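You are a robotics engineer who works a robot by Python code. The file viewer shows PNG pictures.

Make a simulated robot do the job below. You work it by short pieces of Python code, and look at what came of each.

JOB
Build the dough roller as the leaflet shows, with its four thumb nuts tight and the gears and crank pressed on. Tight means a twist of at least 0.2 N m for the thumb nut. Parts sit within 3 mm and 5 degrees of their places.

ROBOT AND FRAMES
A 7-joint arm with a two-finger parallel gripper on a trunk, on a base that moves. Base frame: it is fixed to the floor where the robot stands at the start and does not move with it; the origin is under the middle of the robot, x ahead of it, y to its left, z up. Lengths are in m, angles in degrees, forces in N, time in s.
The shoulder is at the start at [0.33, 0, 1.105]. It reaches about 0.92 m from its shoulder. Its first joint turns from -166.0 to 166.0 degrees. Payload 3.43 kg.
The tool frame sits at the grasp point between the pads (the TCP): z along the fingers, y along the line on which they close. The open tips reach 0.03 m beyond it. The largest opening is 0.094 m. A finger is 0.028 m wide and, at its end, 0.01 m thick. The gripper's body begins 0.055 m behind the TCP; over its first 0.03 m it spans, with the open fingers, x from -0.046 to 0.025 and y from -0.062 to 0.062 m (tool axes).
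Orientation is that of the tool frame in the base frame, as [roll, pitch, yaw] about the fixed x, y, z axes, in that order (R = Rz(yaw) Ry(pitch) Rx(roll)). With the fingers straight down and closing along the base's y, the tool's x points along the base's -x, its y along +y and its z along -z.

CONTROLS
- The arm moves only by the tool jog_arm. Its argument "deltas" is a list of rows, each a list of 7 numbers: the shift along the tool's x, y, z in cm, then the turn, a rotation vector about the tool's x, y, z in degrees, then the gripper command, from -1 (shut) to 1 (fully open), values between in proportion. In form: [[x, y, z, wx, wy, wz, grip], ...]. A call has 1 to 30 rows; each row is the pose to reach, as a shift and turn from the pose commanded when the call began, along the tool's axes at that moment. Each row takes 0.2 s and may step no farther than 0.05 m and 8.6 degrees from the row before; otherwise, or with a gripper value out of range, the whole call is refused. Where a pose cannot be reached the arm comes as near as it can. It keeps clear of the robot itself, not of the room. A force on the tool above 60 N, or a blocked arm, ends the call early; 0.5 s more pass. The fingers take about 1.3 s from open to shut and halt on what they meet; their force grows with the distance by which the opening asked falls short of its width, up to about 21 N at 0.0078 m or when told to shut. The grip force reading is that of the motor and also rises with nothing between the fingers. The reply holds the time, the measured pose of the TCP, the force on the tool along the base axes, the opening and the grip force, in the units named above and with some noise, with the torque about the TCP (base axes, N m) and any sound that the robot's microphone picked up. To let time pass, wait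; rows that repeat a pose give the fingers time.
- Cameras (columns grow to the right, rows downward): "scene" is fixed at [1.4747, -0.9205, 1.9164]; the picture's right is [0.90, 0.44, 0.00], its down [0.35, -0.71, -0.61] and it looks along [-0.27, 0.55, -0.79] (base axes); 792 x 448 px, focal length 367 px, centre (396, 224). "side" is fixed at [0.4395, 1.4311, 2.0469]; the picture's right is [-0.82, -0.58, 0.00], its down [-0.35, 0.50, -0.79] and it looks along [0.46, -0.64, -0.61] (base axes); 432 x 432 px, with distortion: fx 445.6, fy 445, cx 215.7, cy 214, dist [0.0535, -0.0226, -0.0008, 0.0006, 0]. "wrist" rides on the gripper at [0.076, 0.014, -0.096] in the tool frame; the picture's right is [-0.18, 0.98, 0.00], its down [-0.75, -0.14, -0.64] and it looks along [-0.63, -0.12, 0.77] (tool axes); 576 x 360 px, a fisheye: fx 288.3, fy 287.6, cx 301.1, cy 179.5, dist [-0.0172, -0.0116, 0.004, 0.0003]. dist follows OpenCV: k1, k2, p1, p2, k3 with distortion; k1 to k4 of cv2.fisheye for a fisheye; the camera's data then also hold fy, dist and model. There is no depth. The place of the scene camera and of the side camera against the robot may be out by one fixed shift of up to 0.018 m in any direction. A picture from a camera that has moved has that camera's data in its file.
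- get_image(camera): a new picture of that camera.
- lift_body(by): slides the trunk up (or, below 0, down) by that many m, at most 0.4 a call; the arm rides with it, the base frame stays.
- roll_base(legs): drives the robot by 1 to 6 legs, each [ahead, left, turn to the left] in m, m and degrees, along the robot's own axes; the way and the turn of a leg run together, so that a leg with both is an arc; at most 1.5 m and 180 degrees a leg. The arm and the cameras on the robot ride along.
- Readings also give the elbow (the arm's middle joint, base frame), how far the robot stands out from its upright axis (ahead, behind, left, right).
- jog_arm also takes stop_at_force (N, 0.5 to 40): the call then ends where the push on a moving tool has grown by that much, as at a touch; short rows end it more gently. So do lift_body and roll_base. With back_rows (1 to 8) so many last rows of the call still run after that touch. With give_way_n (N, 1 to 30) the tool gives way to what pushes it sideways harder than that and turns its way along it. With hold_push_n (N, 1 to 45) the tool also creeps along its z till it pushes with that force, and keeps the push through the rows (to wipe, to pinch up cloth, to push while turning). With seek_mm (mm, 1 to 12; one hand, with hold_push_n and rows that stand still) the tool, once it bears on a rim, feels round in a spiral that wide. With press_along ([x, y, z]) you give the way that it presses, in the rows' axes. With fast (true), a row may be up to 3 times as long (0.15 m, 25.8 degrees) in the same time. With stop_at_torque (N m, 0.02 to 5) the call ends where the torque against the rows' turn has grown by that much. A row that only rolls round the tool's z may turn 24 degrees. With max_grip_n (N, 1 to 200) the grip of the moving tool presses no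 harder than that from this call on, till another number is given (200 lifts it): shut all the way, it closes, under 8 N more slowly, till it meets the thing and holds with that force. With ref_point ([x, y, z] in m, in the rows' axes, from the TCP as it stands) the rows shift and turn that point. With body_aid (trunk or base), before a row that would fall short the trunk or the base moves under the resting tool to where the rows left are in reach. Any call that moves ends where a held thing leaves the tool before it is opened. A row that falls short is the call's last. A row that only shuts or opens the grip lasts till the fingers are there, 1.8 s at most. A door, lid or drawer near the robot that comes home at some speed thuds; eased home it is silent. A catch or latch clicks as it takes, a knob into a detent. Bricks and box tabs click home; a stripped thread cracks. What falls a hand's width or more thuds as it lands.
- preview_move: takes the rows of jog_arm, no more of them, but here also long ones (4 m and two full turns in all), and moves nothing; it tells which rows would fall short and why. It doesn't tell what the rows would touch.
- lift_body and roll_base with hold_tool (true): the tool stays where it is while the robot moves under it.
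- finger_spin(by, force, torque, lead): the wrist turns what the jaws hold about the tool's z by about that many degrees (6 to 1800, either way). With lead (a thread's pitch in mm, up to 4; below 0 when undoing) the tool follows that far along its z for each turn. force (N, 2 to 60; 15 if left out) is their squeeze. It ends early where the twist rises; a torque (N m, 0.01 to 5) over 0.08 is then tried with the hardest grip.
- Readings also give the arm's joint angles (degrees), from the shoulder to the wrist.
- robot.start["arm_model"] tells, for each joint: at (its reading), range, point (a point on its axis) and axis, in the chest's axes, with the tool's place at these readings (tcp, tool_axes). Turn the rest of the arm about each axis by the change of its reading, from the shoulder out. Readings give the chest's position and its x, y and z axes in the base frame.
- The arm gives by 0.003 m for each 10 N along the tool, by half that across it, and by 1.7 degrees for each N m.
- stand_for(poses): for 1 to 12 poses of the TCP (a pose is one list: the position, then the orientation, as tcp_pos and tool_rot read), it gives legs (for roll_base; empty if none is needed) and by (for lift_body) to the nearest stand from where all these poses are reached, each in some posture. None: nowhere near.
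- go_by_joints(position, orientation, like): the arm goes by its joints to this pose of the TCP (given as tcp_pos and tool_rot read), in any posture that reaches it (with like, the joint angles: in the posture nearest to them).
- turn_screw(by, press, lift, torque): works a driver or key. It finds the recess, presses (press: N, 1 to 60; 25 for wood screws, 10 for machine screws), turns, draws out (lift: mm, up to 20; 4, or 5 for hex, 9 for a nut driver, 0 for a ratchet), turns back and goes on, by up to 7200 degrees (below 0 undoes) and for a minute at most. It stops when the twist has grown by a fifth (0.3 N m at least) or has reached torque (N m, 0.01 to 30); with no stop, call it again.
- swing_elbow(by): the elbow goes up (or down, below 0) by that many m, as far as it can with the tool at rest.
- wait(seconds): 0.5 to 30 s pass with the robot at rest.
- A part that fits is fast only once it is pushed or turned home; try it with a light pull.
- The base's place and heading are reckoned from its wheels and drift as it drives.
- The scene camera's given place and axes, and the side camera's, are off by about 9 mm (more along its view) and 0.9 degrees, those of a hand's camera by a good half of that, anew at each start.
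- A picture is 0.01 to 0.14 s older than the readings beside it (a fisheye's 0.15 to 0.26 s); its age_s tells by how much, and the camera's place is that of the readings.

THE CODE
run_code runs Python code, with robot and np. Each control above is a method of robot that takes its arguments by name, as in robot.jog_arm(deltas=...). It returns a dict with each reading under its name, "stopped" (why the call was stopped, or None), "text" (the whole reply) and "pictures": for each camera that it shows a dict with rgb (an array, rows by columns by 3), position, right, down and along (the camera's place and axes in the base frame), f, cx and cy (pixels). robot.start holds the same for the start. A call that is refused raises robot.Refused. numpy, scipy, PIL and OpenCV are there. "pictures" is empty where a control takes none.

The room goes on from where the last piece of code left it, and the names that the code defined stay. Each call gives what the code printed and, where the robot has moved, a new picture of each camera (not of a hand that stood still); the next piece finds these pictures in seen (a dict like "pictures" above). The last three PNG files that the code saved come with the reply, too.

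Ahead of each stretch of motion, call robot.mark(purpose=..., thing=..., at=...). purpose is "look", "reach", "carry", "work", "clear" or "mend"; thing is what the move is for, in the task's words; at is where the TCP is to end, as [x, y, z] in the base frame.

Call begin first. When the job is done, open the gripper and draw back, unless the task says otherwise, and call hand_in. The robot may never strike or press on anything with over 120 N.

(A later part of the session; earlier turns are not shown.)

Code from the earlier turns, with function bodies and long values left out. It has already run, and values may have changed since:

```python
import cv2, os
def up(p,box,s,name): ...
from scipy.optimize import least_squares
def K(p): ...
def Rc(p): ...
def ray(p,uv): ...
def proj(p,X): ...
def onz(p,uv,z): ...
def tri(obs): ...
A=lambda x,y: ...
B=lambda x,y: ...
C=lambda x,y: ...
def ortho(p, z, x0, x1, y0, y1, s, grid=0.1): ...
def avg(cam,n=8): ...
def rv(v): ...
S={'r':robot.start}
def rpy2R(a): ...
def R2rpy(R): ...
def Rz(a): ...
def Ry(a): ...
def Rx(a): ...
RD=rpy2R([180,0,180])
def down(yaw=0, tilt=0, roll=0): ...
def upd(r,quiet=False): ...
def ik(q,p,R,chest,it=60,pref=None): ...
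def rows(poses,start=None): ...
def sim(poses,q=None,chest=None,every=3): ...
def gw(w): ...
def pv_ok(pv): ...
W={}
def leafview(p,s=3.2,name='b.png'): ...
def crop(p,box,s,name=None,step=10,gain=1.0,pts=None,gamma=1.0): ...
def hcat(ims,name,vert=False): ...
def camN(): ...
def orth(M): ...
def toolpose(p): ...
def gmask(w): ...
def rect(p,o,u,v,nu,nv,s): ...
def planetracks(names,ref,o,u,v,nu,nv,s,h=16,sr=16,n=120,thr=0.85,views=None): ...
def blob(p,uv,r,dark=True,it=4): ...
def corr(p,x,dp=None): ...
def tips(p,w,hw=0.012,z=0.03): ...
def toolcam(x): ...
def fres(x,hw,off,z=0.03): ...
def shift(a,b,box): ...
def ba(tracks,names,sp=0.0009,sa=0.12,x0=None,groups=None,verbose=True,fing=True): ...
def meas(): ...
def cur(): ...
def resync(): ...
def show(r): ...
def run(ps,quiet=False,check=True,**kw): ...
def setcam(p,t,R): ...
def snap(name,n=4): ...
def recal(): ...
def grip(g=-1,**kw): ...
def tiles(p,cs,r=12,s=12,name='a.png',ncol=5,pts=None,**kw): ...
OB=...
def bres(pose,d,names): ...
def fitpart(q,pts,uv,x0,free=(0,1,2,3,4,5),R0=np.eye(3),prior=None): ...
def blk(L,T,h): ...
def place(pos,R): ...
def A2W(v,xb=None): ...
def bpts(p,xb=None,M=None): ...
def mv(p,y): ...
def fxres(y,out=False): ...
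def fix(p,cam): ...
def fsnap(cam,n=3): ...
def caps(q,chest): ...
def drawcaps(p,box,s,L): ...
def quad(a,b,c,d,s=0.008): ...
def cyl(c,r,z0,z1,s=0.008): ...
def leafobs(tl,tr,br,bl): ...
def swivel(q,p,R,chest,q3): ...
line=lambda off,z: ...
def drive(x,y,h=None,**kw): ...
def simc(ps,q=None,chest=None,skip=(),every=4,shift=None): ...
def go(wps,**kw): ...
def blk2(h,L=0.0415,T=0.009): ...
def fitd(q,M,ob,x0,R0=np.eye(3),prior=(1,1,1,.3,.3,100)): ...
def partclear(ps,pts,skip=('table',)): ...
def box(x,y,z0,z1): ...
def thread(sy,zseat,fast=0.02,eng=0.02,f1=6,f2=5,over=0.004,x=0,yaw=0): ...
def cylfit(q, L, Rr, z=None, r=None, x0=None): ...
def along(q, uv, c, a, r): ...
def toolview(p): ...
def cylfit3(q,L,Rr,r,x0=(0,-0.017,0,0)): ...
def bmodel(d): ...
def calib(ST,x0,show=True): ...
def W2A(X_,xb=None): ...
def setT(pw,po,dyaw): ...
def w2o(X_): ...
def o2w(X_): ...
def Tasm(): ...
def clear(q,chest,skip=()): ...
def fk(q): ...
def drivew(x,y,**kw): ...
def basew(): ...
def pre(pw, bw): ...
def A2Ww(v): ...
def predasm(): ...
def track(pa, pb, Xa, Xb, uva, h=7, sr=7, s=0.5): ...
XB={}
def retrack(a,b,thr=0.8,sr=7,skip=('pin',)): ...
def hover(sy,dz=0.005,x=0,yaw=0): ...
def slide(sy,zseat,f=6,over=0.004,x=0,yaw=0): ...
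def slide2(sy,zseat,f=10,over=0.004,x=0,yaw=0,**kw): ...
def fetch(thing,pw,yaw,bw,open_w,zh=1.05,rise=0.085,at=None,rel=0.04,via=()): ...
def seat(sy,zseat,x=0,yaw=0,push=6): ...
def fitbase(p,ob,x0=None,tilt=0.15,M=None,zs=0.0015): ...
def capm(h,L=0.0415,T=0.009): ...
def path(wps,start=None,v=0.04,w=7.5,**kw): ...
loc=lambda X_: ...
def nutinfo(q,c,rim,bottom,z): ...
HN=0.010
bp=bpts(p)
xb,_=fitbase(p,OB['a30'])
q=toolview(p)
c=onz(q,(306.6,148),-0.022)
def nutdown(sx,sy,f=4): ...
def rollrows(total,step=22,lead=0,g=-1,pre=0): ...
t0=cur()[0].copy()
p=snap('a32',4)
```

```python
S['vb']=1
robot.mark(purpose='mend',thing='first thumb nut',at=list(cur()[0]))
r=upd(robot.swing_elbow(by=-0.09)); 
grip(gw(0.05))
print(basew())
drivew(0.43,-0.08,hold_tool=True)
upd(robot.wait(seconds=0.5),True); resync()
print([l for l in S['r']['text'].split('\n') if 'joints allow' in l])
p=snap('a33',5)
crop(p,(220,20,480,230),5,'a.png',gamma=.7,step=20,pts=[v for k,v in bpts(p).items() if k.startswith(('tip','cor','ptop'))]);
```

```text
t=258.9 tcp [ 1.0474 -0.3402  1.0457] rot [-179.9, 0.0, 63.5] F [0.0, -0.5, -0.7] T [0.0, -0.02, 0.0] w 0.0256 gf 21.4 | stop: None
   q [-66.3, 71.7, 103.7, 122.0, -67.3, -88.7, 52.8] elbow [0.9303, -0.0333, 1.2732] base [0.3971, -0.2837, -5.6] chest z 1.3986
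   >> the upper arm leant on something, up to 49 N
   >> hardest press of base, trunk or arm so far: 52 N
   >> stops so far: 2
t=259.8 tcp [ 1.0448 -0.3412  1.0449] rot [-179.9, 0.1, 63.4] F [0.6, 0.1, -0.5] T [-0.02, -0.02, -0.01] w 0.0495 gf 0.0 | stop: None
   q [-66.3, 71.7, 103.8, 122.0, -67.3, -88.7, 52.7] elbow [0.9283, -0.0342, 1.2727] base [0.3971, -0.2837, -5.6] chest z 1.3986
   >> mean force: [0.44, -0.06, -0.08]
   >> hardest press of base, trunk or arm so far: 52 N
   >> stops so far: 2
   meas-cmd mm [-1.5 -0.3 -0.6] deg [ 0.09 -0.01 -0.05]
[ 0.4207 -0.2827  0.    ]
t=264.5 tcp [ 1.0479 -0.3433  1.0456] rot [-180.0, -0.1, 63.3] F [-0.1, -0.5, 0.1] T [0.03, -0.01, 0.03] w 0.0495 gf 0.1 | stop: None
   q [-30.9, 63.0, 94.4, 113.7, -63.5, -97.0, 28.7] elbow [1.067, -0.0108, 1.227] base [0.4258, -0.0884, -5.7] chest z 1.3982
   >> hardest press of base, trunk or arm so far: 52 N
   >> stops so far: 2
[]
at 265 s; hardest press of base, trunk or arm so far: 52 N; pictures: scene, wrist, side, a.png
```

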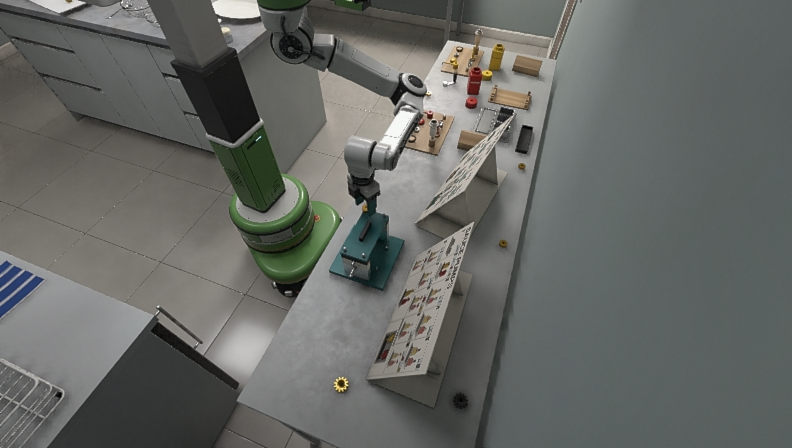

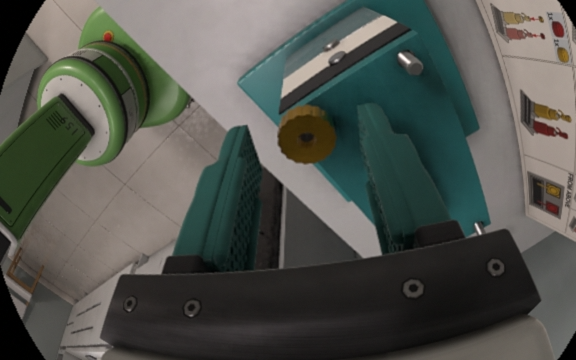

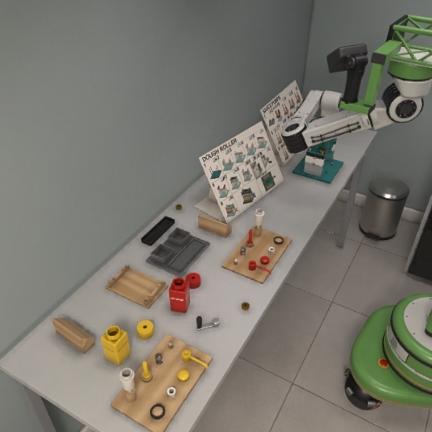

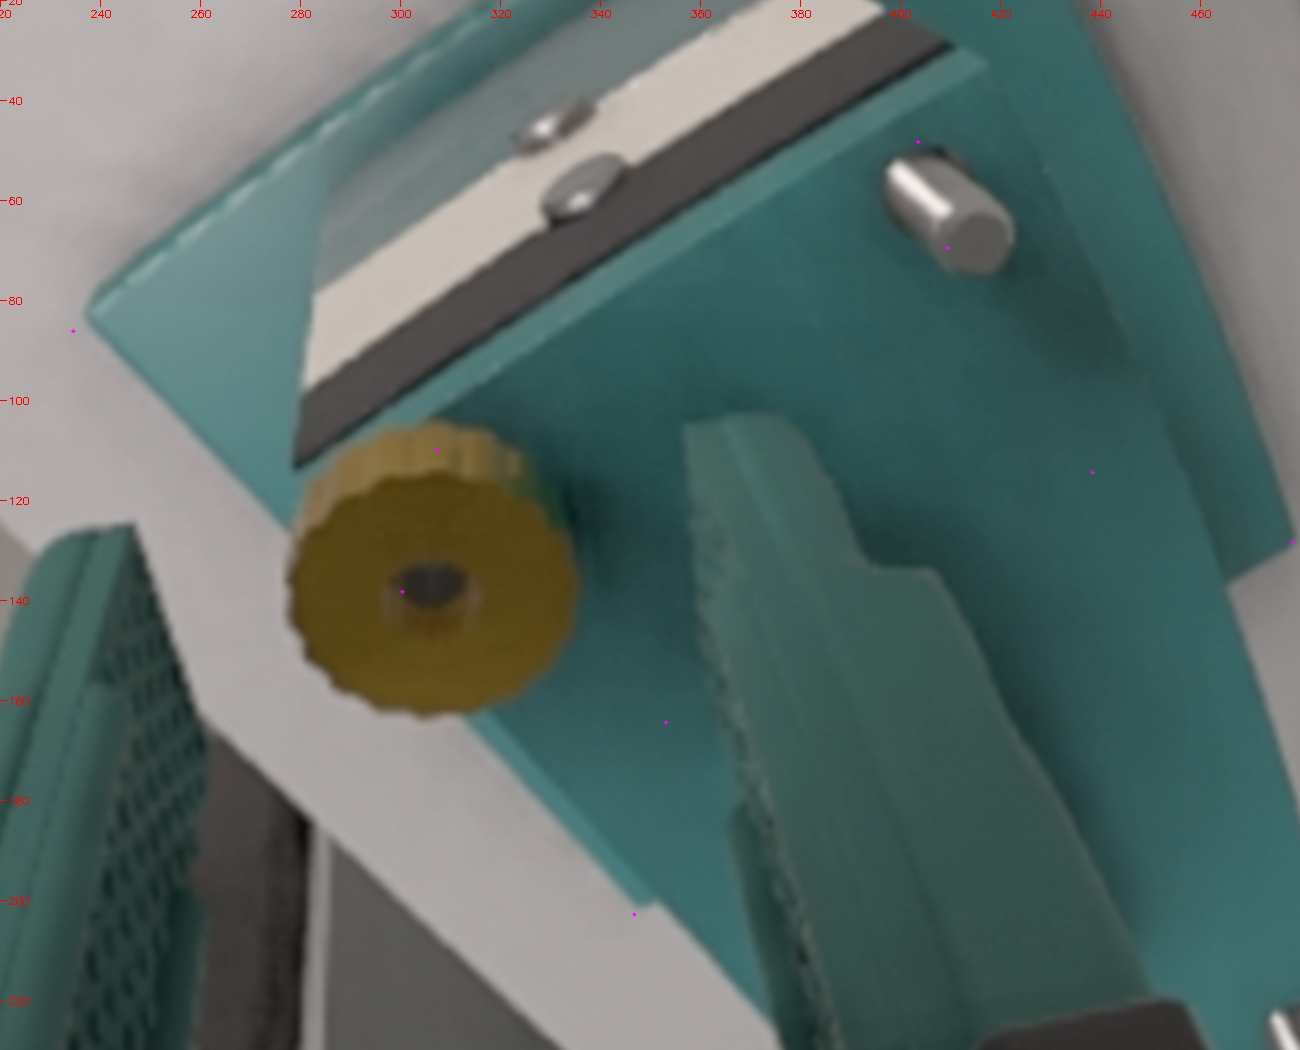

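```python
OB['a33']=dict(cornl=(236.6,83),tipfl=(415.3,68.3),corfr=(479.3,128.3),tipnl=(305.7,136.3))
xb,_=fitbase(p,OB['a33']); S['asm']=xb; XB['a33']=xb; Tasm()
def nutz(p,uv,sx,sy):
    s=least_squares(lambda z:proj(p,A2W([sx*.03,sy*.08,z[0]]))-uv,[0.138]); return s.x[0],s.fun
print(nutz(p,(306,139.8),-1,1))
c=nutinfo(p,(306,139.8),[(277,136),(335.8,137),(306,114),(306,163.8)],(306,104),xb[2]+0.139); print(W2A(c),cur()[1].T@(c-cur()[0]))
print('plate top',W2A(onz(p,(417.3,32.5),xb[2]+0.119)),nutz(W['a32'],(306.4,147.7),-1,1))
```

```text
base [ 1.079  -0.4202  0.881   0.2692 -0.133  -0.372 ] rms 0.26 max 0.50
(np.float64(0.13933853090524886), array([-0.3561,  0.0147]))
z 1.0199915917814038 c [ 1.0491 -0.3411  1.02  ] r [0.0136 0.0139 0.0135 0.014 ] height 0.010002020153330626
[-0.0301  0.0796  0.1387] [0.0023 0.0002 0.0253]
plate top [0.0429 0.0875 0.1185] (np.float64(0.14302423974513107), array([ 4.1584, -0.2629]))
at 265 s; hardest press of base, trunk or arm so far: 52 N; pictures: none, as the robot has not moved
```

```python
t,R=cur(); R=down(np.degrees(np.arctan2(-R[1,0],-R[0,0])))
robot.mark(purpose='work',thing='first thumb nut',at=list(c+[0,0,0.014]))
go([(c+[0,0,0.0222],R,gw(0.036))],v=0.01,quiet=True)
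def spin(**kw):
    r=upd(robot.finger_spin(**kw)); resync(); S['g']=gw(r['gripper_width']); return r
t0=cur()[0].copy()
r=spin(by=720,force=15,torque=0.3,lead=1.25)
print((cur()[0]-t0)*1000)
upd(robot.wait(seconds=0.5),True)
p=snap('a34',5)
crop(p,(200,20,460,230),5,'a.png',gamma=.7,step=20,pts=[v for k,v in bpts(p).items() if k.startswith(('tip','cor','ptop'))]);
```

```text
t=315.1 tcp [ 1.0473 -0.3414  1.0383] rot [-179.6, -0.5, 62.6] F [-0.1, 0.3, -0.4] T [-0.02, 0.04, 0.0] w 0.0409 gf 0.0 | stop: None
   q [-32.6, 51.4, 86.9, 114.1, -54.8, -107.7, 36.5] elbow [1.0296, -0.0199, 1.1698] base [0.4258, -0.0884, -5.7] chest z 1.3982
   >> mean force: [0.57, 0.63, -0.66]
   >> hardest press of base, trunk or arm so far: 52 N
   >> stops so far: 2
   >> fingers rolled: 720.0
   >> strokes: 6
[-1.8003  0.0305 -3.3021]
at 316 s; hardest press of base, trunk or arm so far: 52 N; pictures: scene, wrist, side, a.png
```

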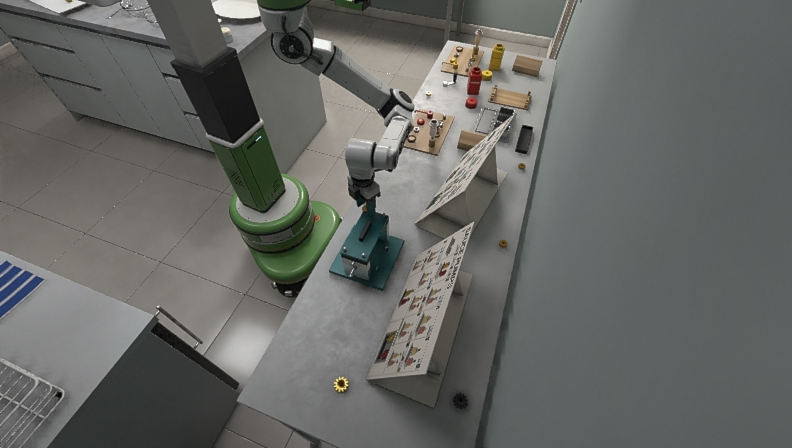

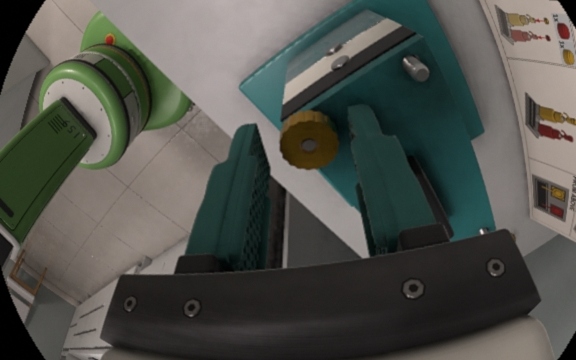

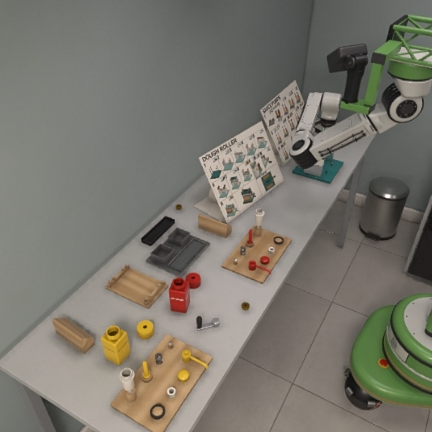

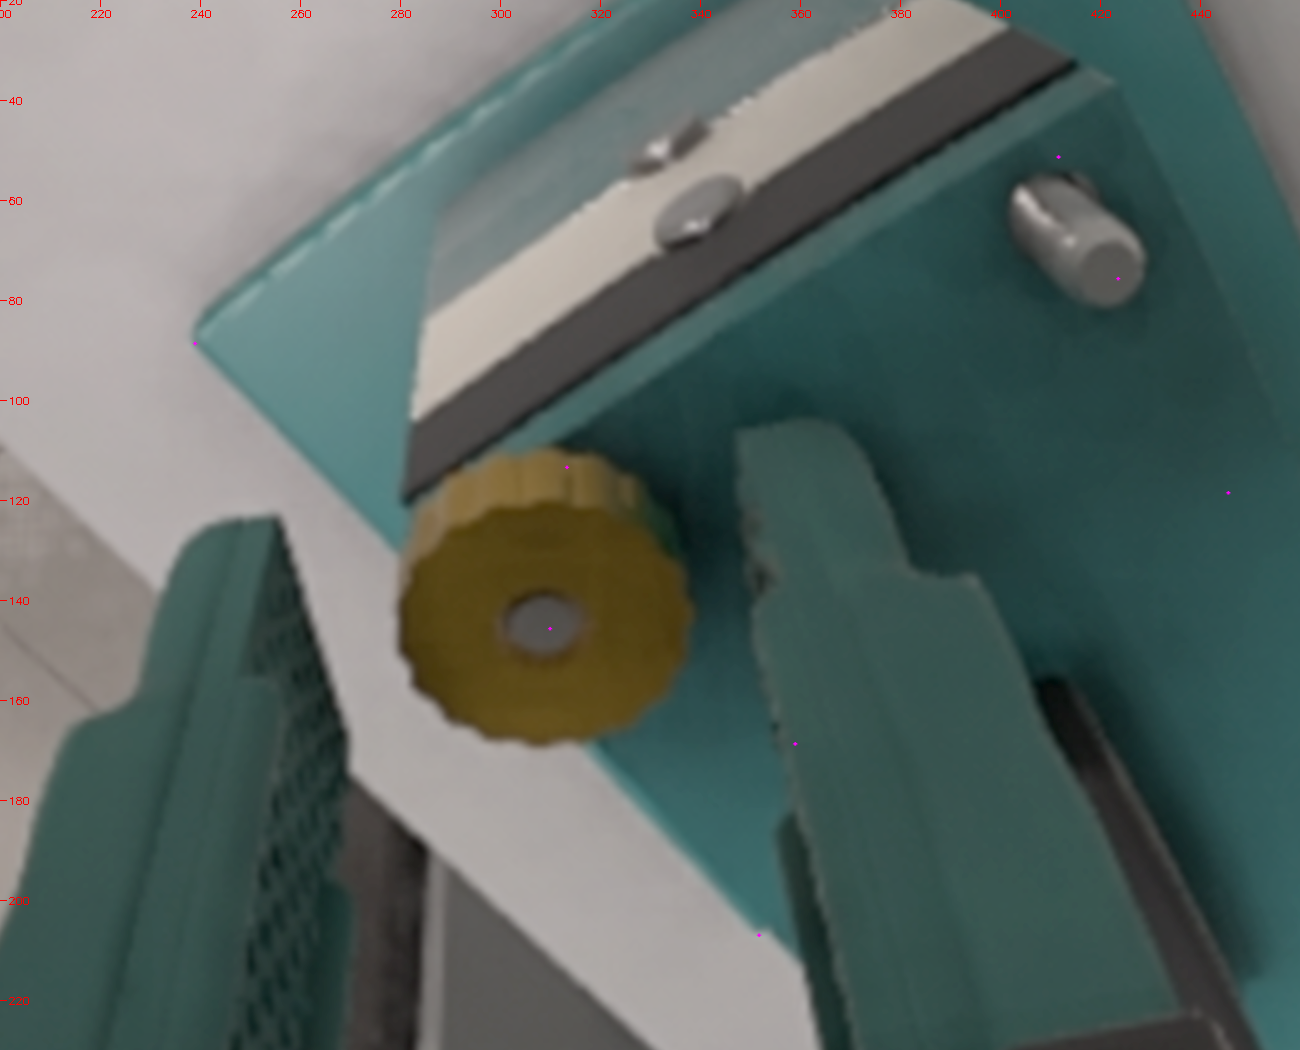

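```python
t0=cur()[0].copy()
r=spin(by=1800,force=15,torque=0.3,lead=1.25)
print((cur()[0]-t0)*1000); print(r['text'])
p=snap('a35',5)
crop(p,(200,20,460,230),5,'a.png',gamma=.7,step=20,pts=[v for k,v in bpts(p).items() if k.startswith(('tip','cor','ptop'))]);
```

```text
t=379.9 tcp [ 1.0448 -0.3417  1.037 ] rot [-179.0, 1.1, -67.3] F [-0.3, 0.2, -0.4] T [0.02, -0.02, -0.01] w 0.0408 gf 0.1 | stop: None
   q [-28.5, 70.3, 100.8, 112.9, -67.2, -89.6, 155.0] elbow [1.0846, -0.0176, 1.2691] base [0.4258, -0.0884, -5.7] chest z 1.3988
   >> mean force: [1.27, 1.02, -0.41]
   >> hardest press of base, trunk or arm so far: 52 N
   >> stops so far: 2
   >> fingers rolled: 1030.0
   >> strokes: 7
[-1.9915 -0.8807 -1.677 ]
time: 379.9
tcp_pos: [1.0448, -0.3417, 1.037]
tool_rot: [-179.0, 1.1, -67.3]
contact_force: [-0.3, 0.2, -0.4]
mean force: [1.27, 1.02, -0.41]
torque: [0.02, -0.02, -0.01]
gripper_width: 0.0408
grasp_force: 0.1
joint angles: [-28.5, 70.3, 100.8, 112.9, -67.2, -89.6, 155.0]
elbow: [1.0846, -0.0176, 1.2691]
trunk travel left (down, up): [-0.594, 0.016]
robot x, y, heading: [0.4258, -0.0884, -5.7]
stands out: [0.76, 0.45, 0.318, 0.329]
chest position: [0.7535, -0.1184, 1.3988]
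chest axes: [[0.995, -0.1002, -0.0002], [0.1002, 0.995, 0.0], [0.0002, 0.0, 1.0]]
hardest press of base, trunk or arm so far: 52 N
stops so far: 2
fingers rolled: 1030.0
strokes: 7
at 380 s; hardest press of base, trunk or arm so far: 52 N; pictures: scene, wrist, side, a.png
```

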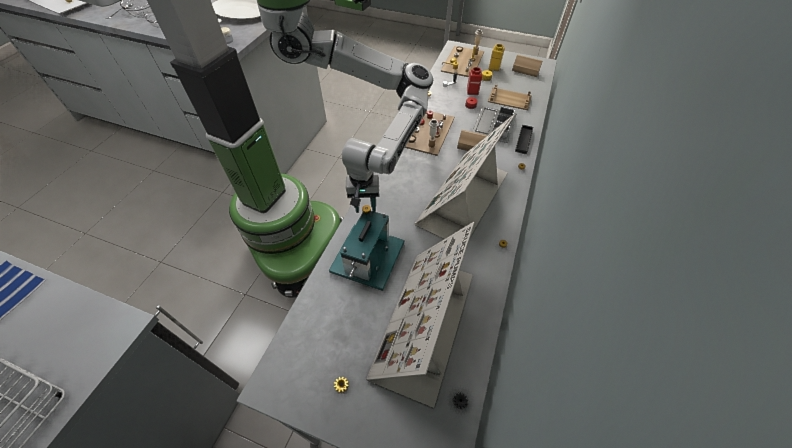

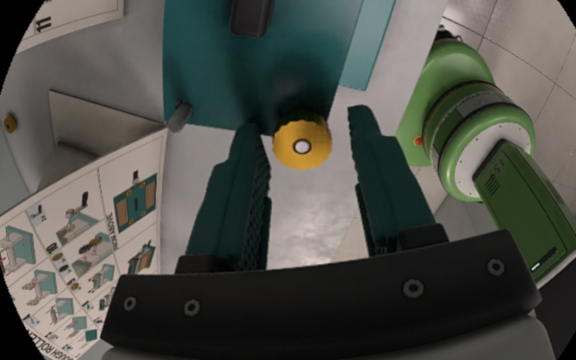

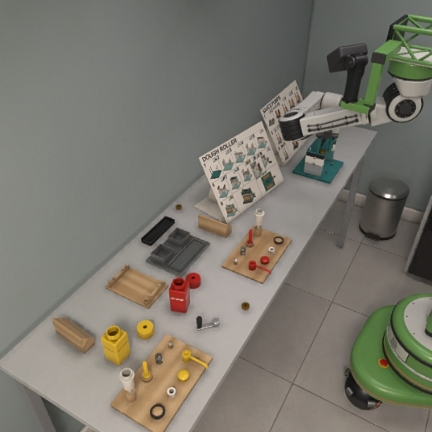

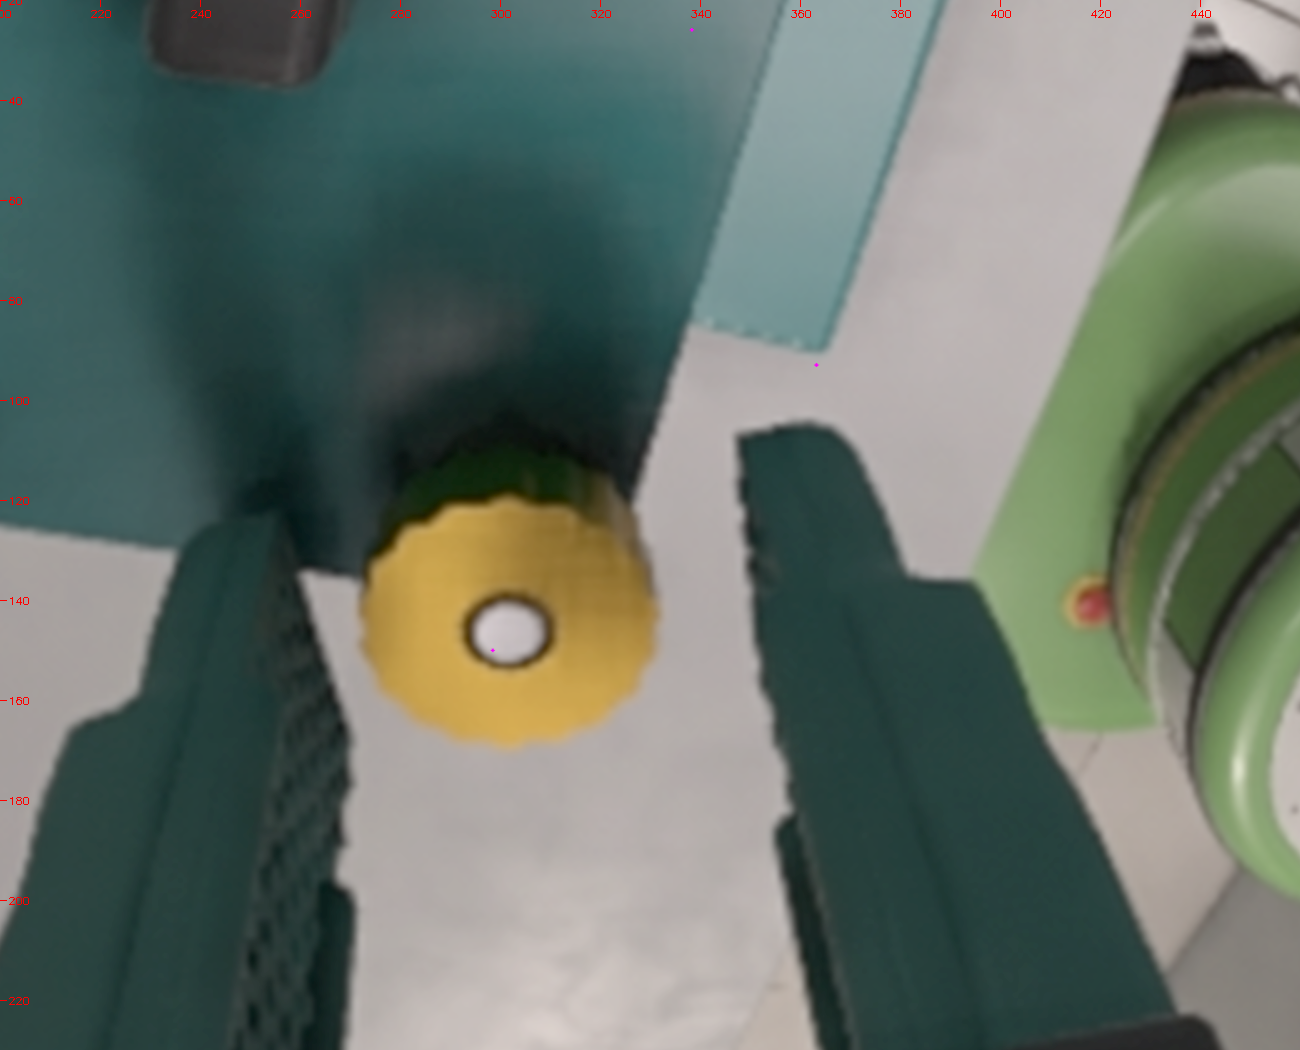

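```python
print({k:v for k,v in r.items() if k not in('text','pictures')}.keys())
hcat([crop(W['a33'],(270,100,345,175),7,gamma=.6),crop(W['a34'],(270,100,345,175),7,gamma=.6),crop(W['a35'],(265,100,340,175),7,gamma=.6)],'a.png');
def ellip(q,pts,z):
    X_=onz(q,pts,z); s=least_squares(lambda y:np.linalg.norm(X_[:,:2]-y[:2],axis=1)-y[2],np.r_[X_.mean(0)[:2],0.0137]); return np.r_[s.x[:2],z],s.x[2]
def nutrim(p,c0,r0=29,ratio=0.86):
    im=cv2.GaussianBlur(p['rgb'].astype(np.float32),(0,0),0.8); pts=[]
    for a in np.radians(np.arange(0,360,6)):
        d=np.array([np.cos(a),np.sin(a)*ratio]); rs=np.arange(r0-4,r0+4,0.25); uv=(np.array(c0)+rs[:,None]*d).astype(np.float32)
        v=cv2.remap(im,uv[None,:,0],uv[None,:,1],cv2.INTER_LINEAR)[0]; g=np.linalg.norm(v[2:]-v[:-2],axis=1); pts.append(uv[g.argmax()+1])
    return np.array(pts,float)
for n,c0,tip in(('a33',(306,139),(305.7,136.3)),('a34',(308.8,144.5),(308.4,144.3)),('a35',(302,144.3),(301.7,146.3))):
    q=W[n]; pts=nutrim(q,c0); zt=S['asm'][2]+0.1358; T_=onz(q,tip,zt)
    s=least_squares(lambda z:(ellip(q,pts,z[0])[0]-T_)[:2],[zt],diff_step=1e-4); print(n,'nut top - tip mm %.2f'%((s.x[0]-zt)*1000),ellip(q,pts,s.x[0])[1],s.fun*1000)
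```

```text
dict_keys(['stopped', 'time', 'tcp_pos', 'tool_rot', 'contact_force', 'mean force', 'torque', 'gripper_width', 'grasp_force', 'joint angles', 'elbow', 'trunk travel left (down, up)', 'robot x, y, heading', 'stands out', 'chest position', 'chest axes', 'hardest press of base, trunk or arm so far', 'stops so far', 'fingers rolled', 'strokes'])
a33 nut top - tip mm 3.38 0.013541452086285762 [ 0.2749 -0.1912]
a34 nut top - tip mm 1.42 0.013390532486821365 [ 0.1309 -0.0926]
a35 nut top - tip mm -0.54 0.013612942785967554 [-0.1196 -0.0249]
at 380 s; hardest press of base, trunk or arm so far: 52 N; pictures: a.png
```

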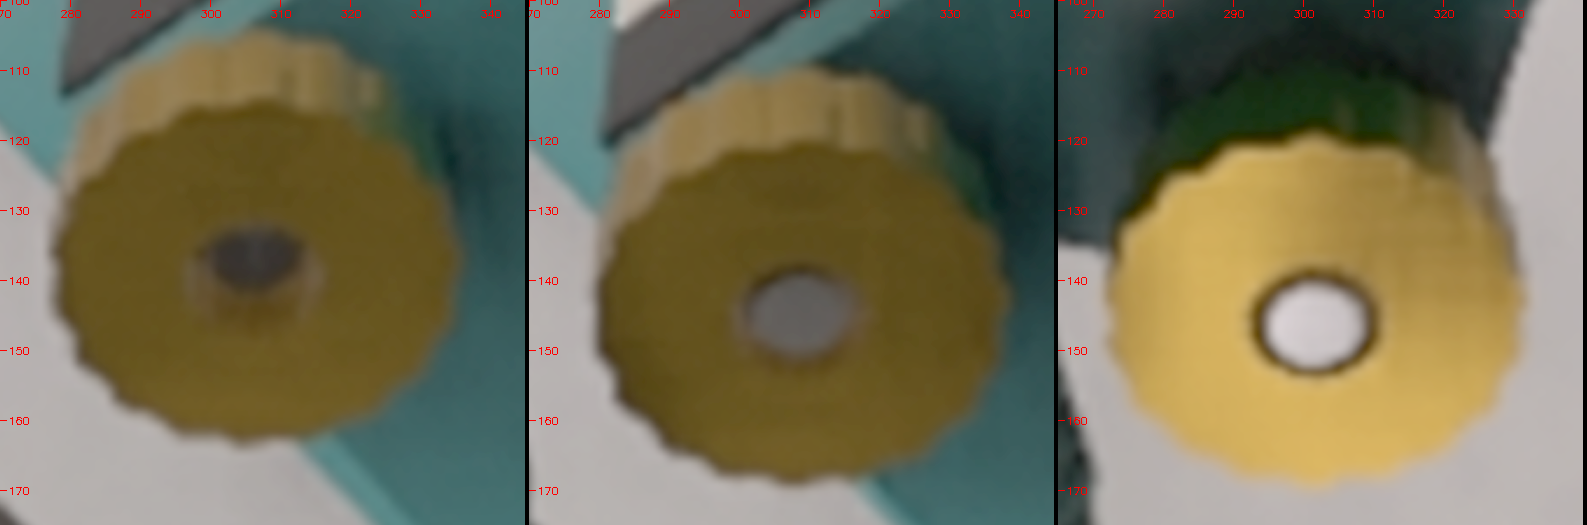

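```python
def level(R): return down(np.degrees(np.arctan2(-R[1,0],-R[0,0])))
def nutcentre(p,c0,r=0.0137):
    pts=nutrim(p,c0)
    s=least_squares(lambda z:ellip(p,pts,z[0])[1]-r,[p['tcp'][2]-0.023],diff_step=1e-4); c,_=ellip(p,pts,s.x[0]); return c,pts
zt=S['asm'][2]+0.1358
c=onz(p,(301.7,146.3),zt); print(c,W2A(c),(c-cur()[0])*1000,nutcentre(p,(302,144.3))[0])
go([(c+[0,0,0.0215],level(cur()[1]),gw(0.04))],v=0.01,quiet=True)
t0=cur()[0].copy()
r=spin(by=900,force=15,torque=0.3,lead=1.25)
print((cur()[0]-t0)*1000)
p=snap('a36',5)
crop(p,(265,100,345,180),7,'a.png',gamma=.6);
```

```text
[ 1.0481 -0.3429  1.0168] [-0.0311  0.0778  0.1355] [  2.8346  -0.8847 -20.4209] [ 1.0479 -0.3424  1.0156]
t=442.6 tcp [ 1.0473 -0.3405  1.0368] rot [-179.7, 0.4, -67.6] F [0.4, 0.0, 0.5] T [0.03, -0.03, 0.0] w 0.0407 gf 0.1 | stop: None
   q [-29.2, 70.0, 101.0, 112.7, -67.2, -88.6, 156.1] elbow [1.0853, -0.0158, 1.2653] base [0.4258, -0.0884, -5.7] chest z 1.4003
   >> mean force: [0.46, 1.61, -0.42]
   >> hardest press of base, trunk or arm so far: 52 N
   >> stops so far: 2
   >> fingers rolled: 900.0
   >> strokes: 6
[-0.347   1.3671 -1.6774]
at 443 s; hardest press of base, trunk or arm so far: 52 N; pictures: scene, wrist, side, a.png
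```

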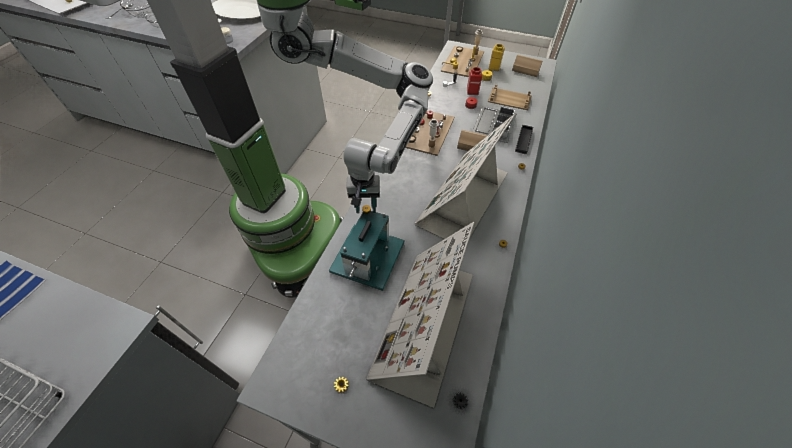

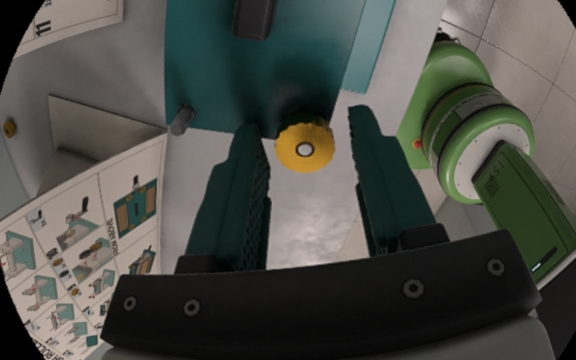

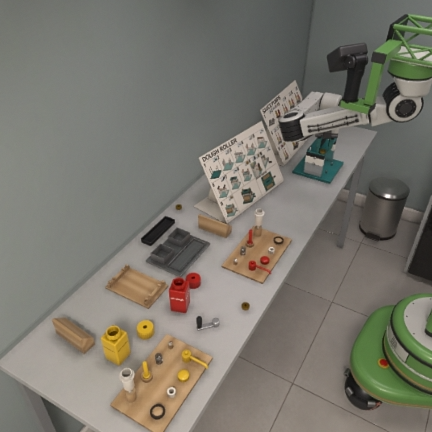

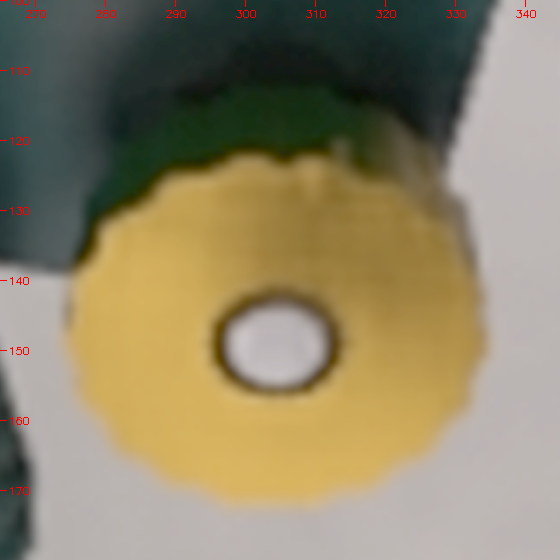

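```python
S['vb']=0
c=onz(p,(304.7,149.3),zt); print((c-cur()[0])*1000)
t,R=cur(); R=level(R); t=c+[0,0,0.0205]
run([(t,R,gw(0.04))],quiet=True); grip(-1)
pa=snap('a37',4)
r=run([(t,R@Rz(a),-1) for a in(2,4,6,8,10,12)]+[(t,R@Rz(12),-1)]*2,check=False,stop_at_torque=0.3)
pb=snap('a38',4)
hcat([crop(pa,(265,100,345,180),7,gamma=.6),crop(pb,(265,100,345,180),7,gamma=.6)],'a.png');
```

```text
[  1.1145  -0.2851 -19.8226]
t=444.3 tcp [ 1.048  -0.3417  1.0358] rot [179.8, 0.0, -67.6] F [1.5, 0.4, 1.0] T [0.03, 0.01, 0.01] w 0.0255 gf 20.7 | stop: None
   >> mean force: [0.26, 0.25, 0.17]
   >> hardest press of base, trunk or arm so far: 52 N
   >> stops so far: 2
   meas-cmd mm [-0.1 -0.  -1.5] deg [-0.12  0.18 -0.02]
t=447.1 tcp [ 1.0478 -0.3418  1.0358] rot [179.9, -0.1, -79.4] F [1.1, -4.1, -0.3] T [0.02, -0.05, 0.19] w 0.0256 gf 21.0 | stop: None
   >> mean force: [0.72, -3.37, 0.15]
   >> hardest press of base, trunk or arm so far: 52 N
   >> stops so far: 2
   meas-cmd mm [-0.9 -0.7 -1.5] deg [-0.15  0.07  0.18]
at 447 s; hardest press of base, trunk or arm so far: 52 N; pictures: scene, wrist, side, a.png
```

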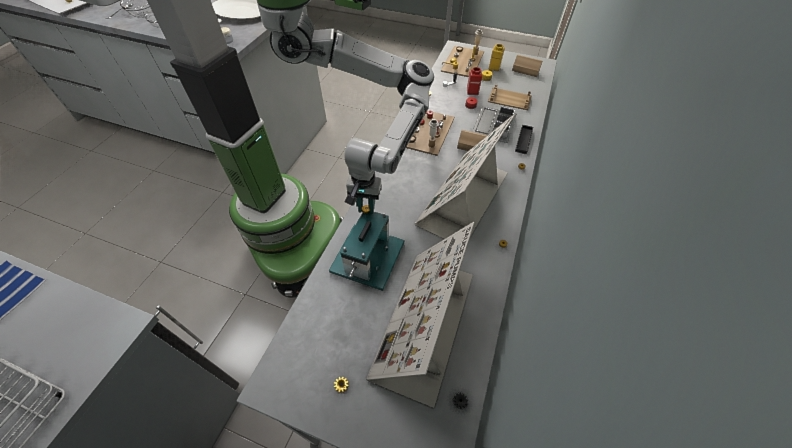

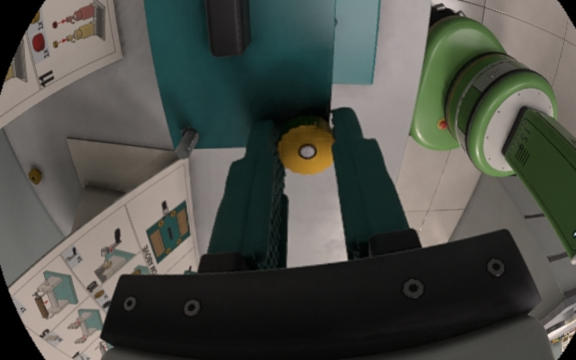

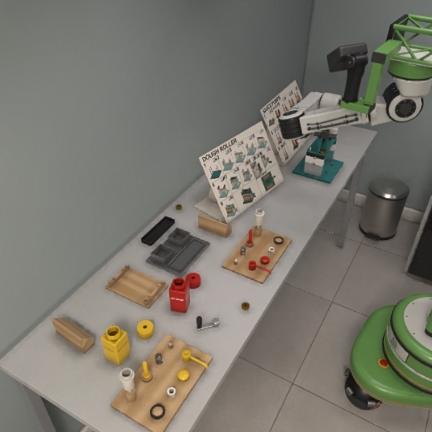

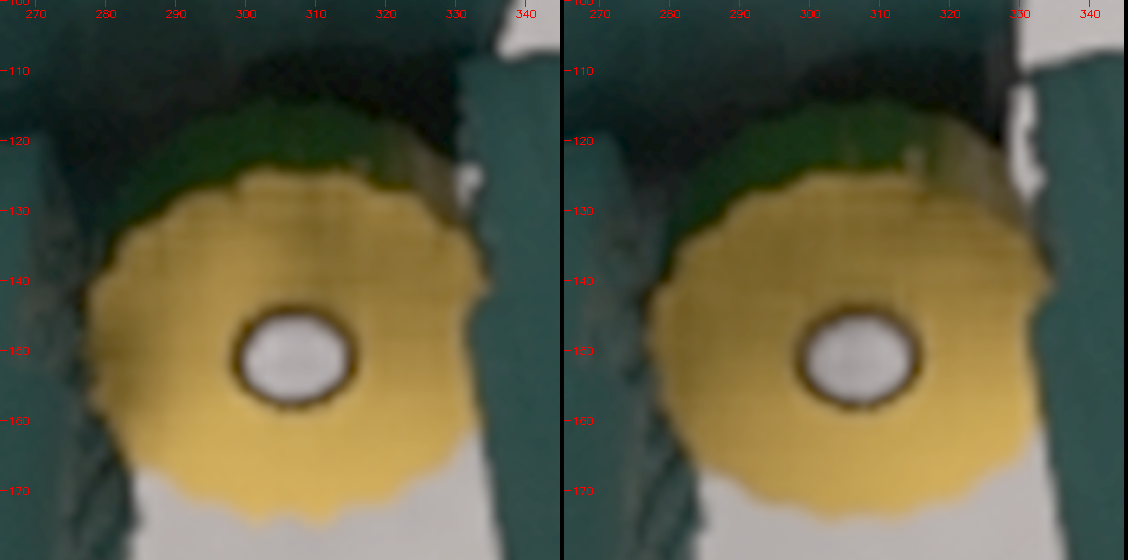

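```python
t,R=cur()
grip(gw(0.038),quiet=True)
R1=R@Rz(-100); t1=c+[0,0,0.0185]
run([(t+(t1-t)*k/7,R@Rz(-100*k/7),gw(0.038)) for k in range(1,8)]+[(t1,R1,gw(0.038))],quiet=True)
p=snap('a39',3)
cc,_=nutcentre(p,(306,151)); print('nut in tool',cur()[1].T@(cc-cur()[0])*1000)
grip(-1)
for k in range(3):
    t,R=cur(); r=run([(t,R@Rz(a),-1) for a in(5,10,15,20)],check=False,stop_at_torque=0.3 if k==0 else 0.12)
    if r['stopped']: break
pb=snap('a40',4)
hcat([crop(p,(265,100,345,180),7,gamma=.6),crop(pb,(265,100,345,180),7,gamma=.6)],'a.png');
```

```text
nut in tool [-0.1691 -0.5265 20.1307]
t=451.2 tcp [ 1.0479 -0.3411  1.034 ] rot [180.0, 0.2, 20.3] F [-0.2, 1.8, 0.2] T [0.05, 0.01, 0.0] w 0.0256 gf 20.8 | stop: None
   >> mean force: [-0.25, 0.29, 0.24]
   >> hardest press of base, trunk or arm so far: 52 N
   >> stops so far: 2
   meas-cmd mm [-0.3  0.5 -1.1] deg [-0.07  0.18 -0.06]
t=452.6 tcp [ 1.048  -0.3411  1.0341] rot [180.0, 0.3, 1.0] F [-1.0, -1.4, 1.4] T [-0.03, 0.02, 0.29] w 0.0254 gf 21.3 | stop: None
   >> hardest press of base, trunk or arm so far: 52 N
   >> stops so far: 2
   meas-cmd mm [-0.7  0.8 -0.9] deg [-0.02  0.28  0.57]
t=453.8 tcp [ 1.0478 -0.3404  1.0343] rot [179.6, 0.0, -19.2] F [-0.3, -0.7, 0.2] T [0.04, 0.0, 0.19] w 0.0258 gf 20.5 | stop: None
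   >> hardest press of base, trunk or arm so far: 52 N
   >> stops so far: 2
   meas-cmd mm [-0.9  0.4 -0.9] deg [-0.35  0.2   0.41]
t=454.9 tcp [ 1.0474 -0.3404  1.0344] rot [179.8, 0.1, -39.4] F [-0.2, 0.1, 0.6] T [0.02, -0.02, 0.0] w 0.0256 gf 21.2 | stop: None
   >> hardest press of base, trunk or arm so far: 52 N
   >> stops so far: 2
   meas-cmd mm [-1.   0.4 -0.8] deg [-0.07  0.21  0.14]
at 455 s; hardest press of base, trunk or arm so far: 52 N; pictures: scene, wrist, side, a.png
```

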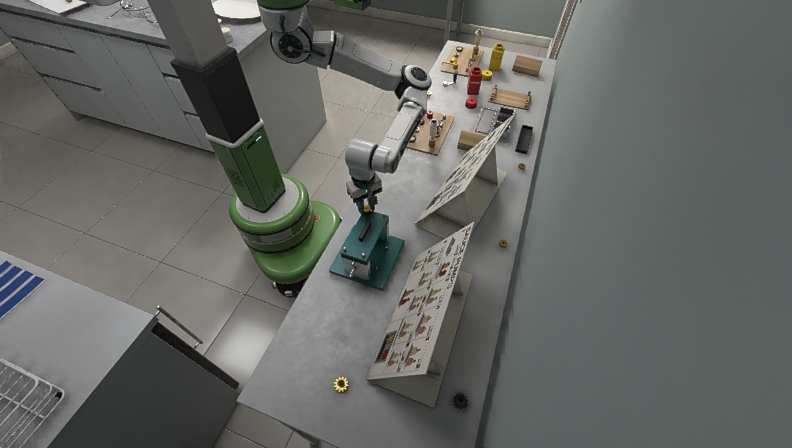

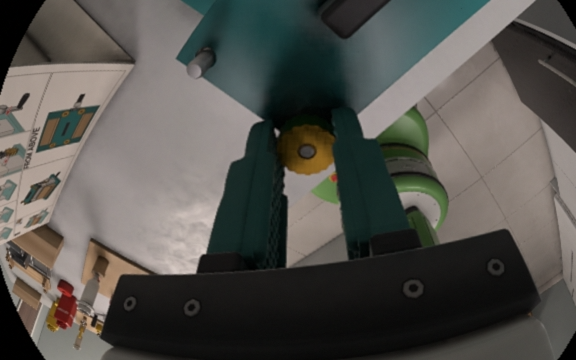

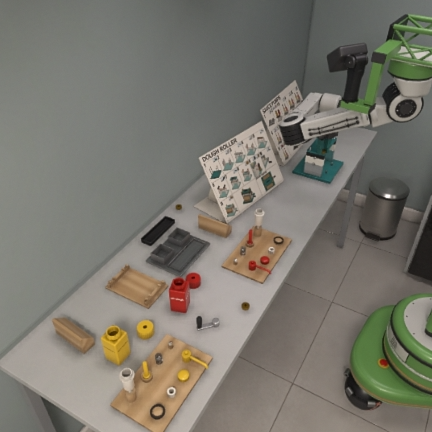

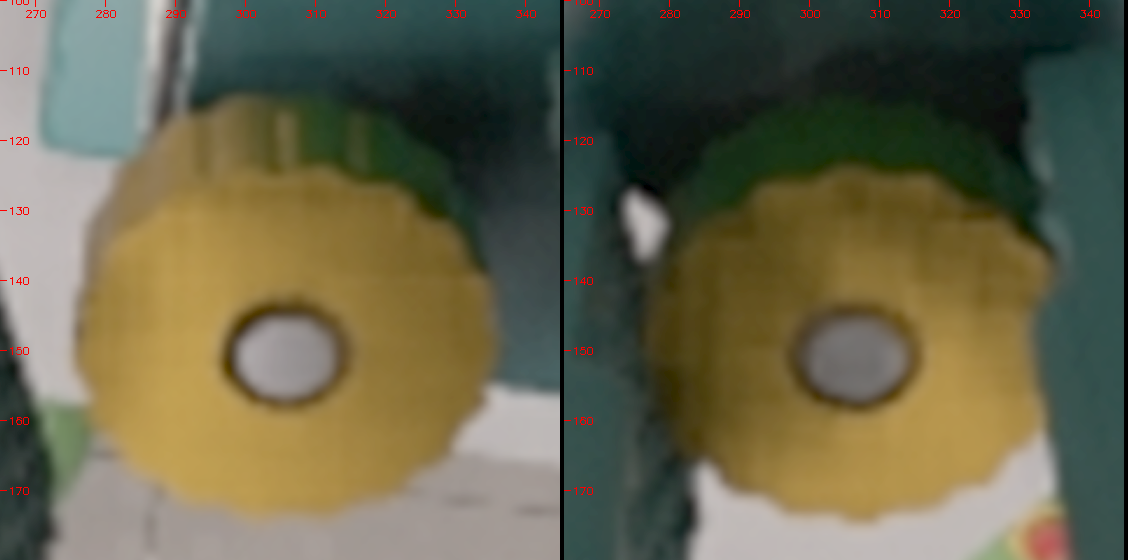

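```python
p=snap('n1a'); crop(p,(0,0,576,360),2,'a.png',step=50)
print(S['held'],S['asm'],S['T'],S['c'],S['g'])
```

```text
(array([-0.0001, -0.0001,  0.032 ]), array([[-1.,  0.,  0.],
       [ 0.,  1.,  0.],
       [ 0.,  0., -1.]])) [ 1.079  -0.4202  0.881   0.2692 -0.133  -0.372 ] (array([ 1.1092, -0.3629,  0.8802]), array([ 1.079 , -0.4202,  0.881 ]), np.float64(-5.267600528776445)) (array([ 1.0489, -0.3418,  1.0353]), array([[ 0.7705, -0.6375, -0.    ],
       [-0.6375, -0.7705, -0.    ],
       [-0.    ,  0.    , -1.    ]])) -1
at 455 s; hardest press of base, trunk or arm so far: 52 N; pictures: a.png
```

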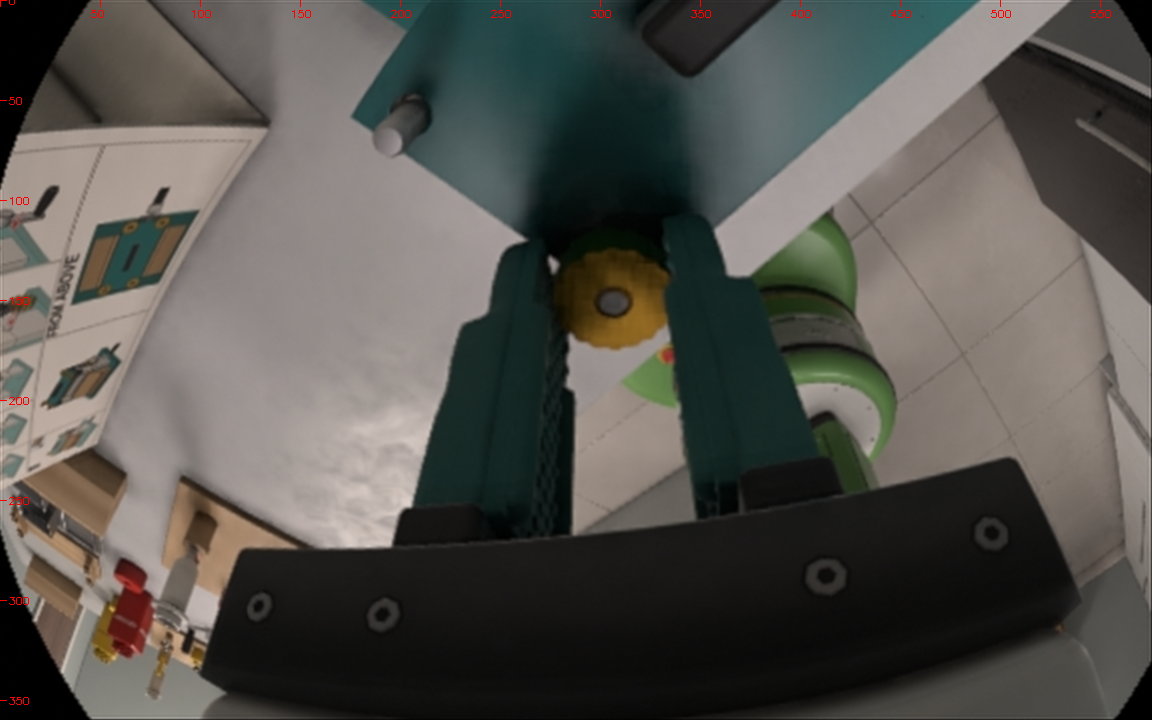

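```python
robot.mark(purpose='work',thing='thumb nut',at=list(cur()[0]))
ims=[crop(W['n1a'],(265,110,350,185),5,step=0)]
for i in range(3):
    t,R=cur(); ps=[(t,R@Rz(a),-1) for a in (3,6,9)]+[(t,R@Rz(9),-1)]*2
    r=run(ps,quiet=True,check=False); print(r['text'].split('joint angles')[0].replace('\n',' | '), [k for k in r if 'sound' in k or 'hear' in k])
    ims.append(crop(snap('n1b%d'%i),(265,110,350,185),5,step=0))
hcat(ims,'a.png'); print(r['text'])
```

```text
time: 456.3 | tcp_pos: [1.0481, -0.3407, 1.0346] | tool_rot: [179.8, 0.3, -48.2] | contact_force: [-1.6, 2.3, 0.2] | mean force: [-1.46, 1.12, -0.31] | torque: [0.02, -0.01, 0.1] | gripper_width: 0.0255 | grasp_force: 20.5 |  []
time: 457.4 | tcp_pos: [1.0489, -0.3424, 1.0345] | tool_rot: [-180.0, 0.2, -57.2] | contact_force: [1.7, 1.2, 0.5] | mean force: [1.67, 0.92, -0.1] | torque: [-0.04, -0.04, 0.14] | gripper_width: 0.0259 | grasp_force: 20.9 |  []
time: 458.5 | tcp_pos: [1.0485, -0.3423, 1.0346] | tool_rot: [-179.9, -0.2, -66.6] | contact_force: [3.6, 2.0, 0.0] | mean force: [2.35, 1.12, 0.31] | torque: [0.0, -0.04, 0.06] | gripper_width: 0.0255 | grasp_force: 21.2 |  []
time: 458.5
tcp_pos: [1.0485, -0.3423, 1.0346]
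tool_rot: [-179.9, -0.2, -66.6]
contact_force: [3.6, 2.0, 0.0]
mean force: [2.35, 1.12, 0.31]
torque: [0.0, -0.04, 0.06]
gripper_width: 0.0255
grasp_force: 21.2
joint angles: [-28.8, 71.9, 102.5, 112.5, -68.2, -85.9, 154.4]
elbow: [1.09, -0.0141, 1.2777]
joints allow a turn about the tool's z of: [20.0, -340.0]
trunk travel left (down, up): [-0.595, 0.015]
robot x, y, heading: [0.4258, -0.0884, -5.7]
stands out: [0.762, 0.45, 0.318, 0.329]
chest position: [0.7535, -0.12, 1.4001]
chest axes: [[0.995, -0.1002, -0.0003], [0.1002, 0.995, -0.0001], [0.0003, 0.0, 1.0]]
hardest press of base, trunk or arm so far: 52 N
stops so far: 2
at 459 s; hardest press of base, trunk or arm so far: 52 N; pictures: scene, wrist, side, a.png
```

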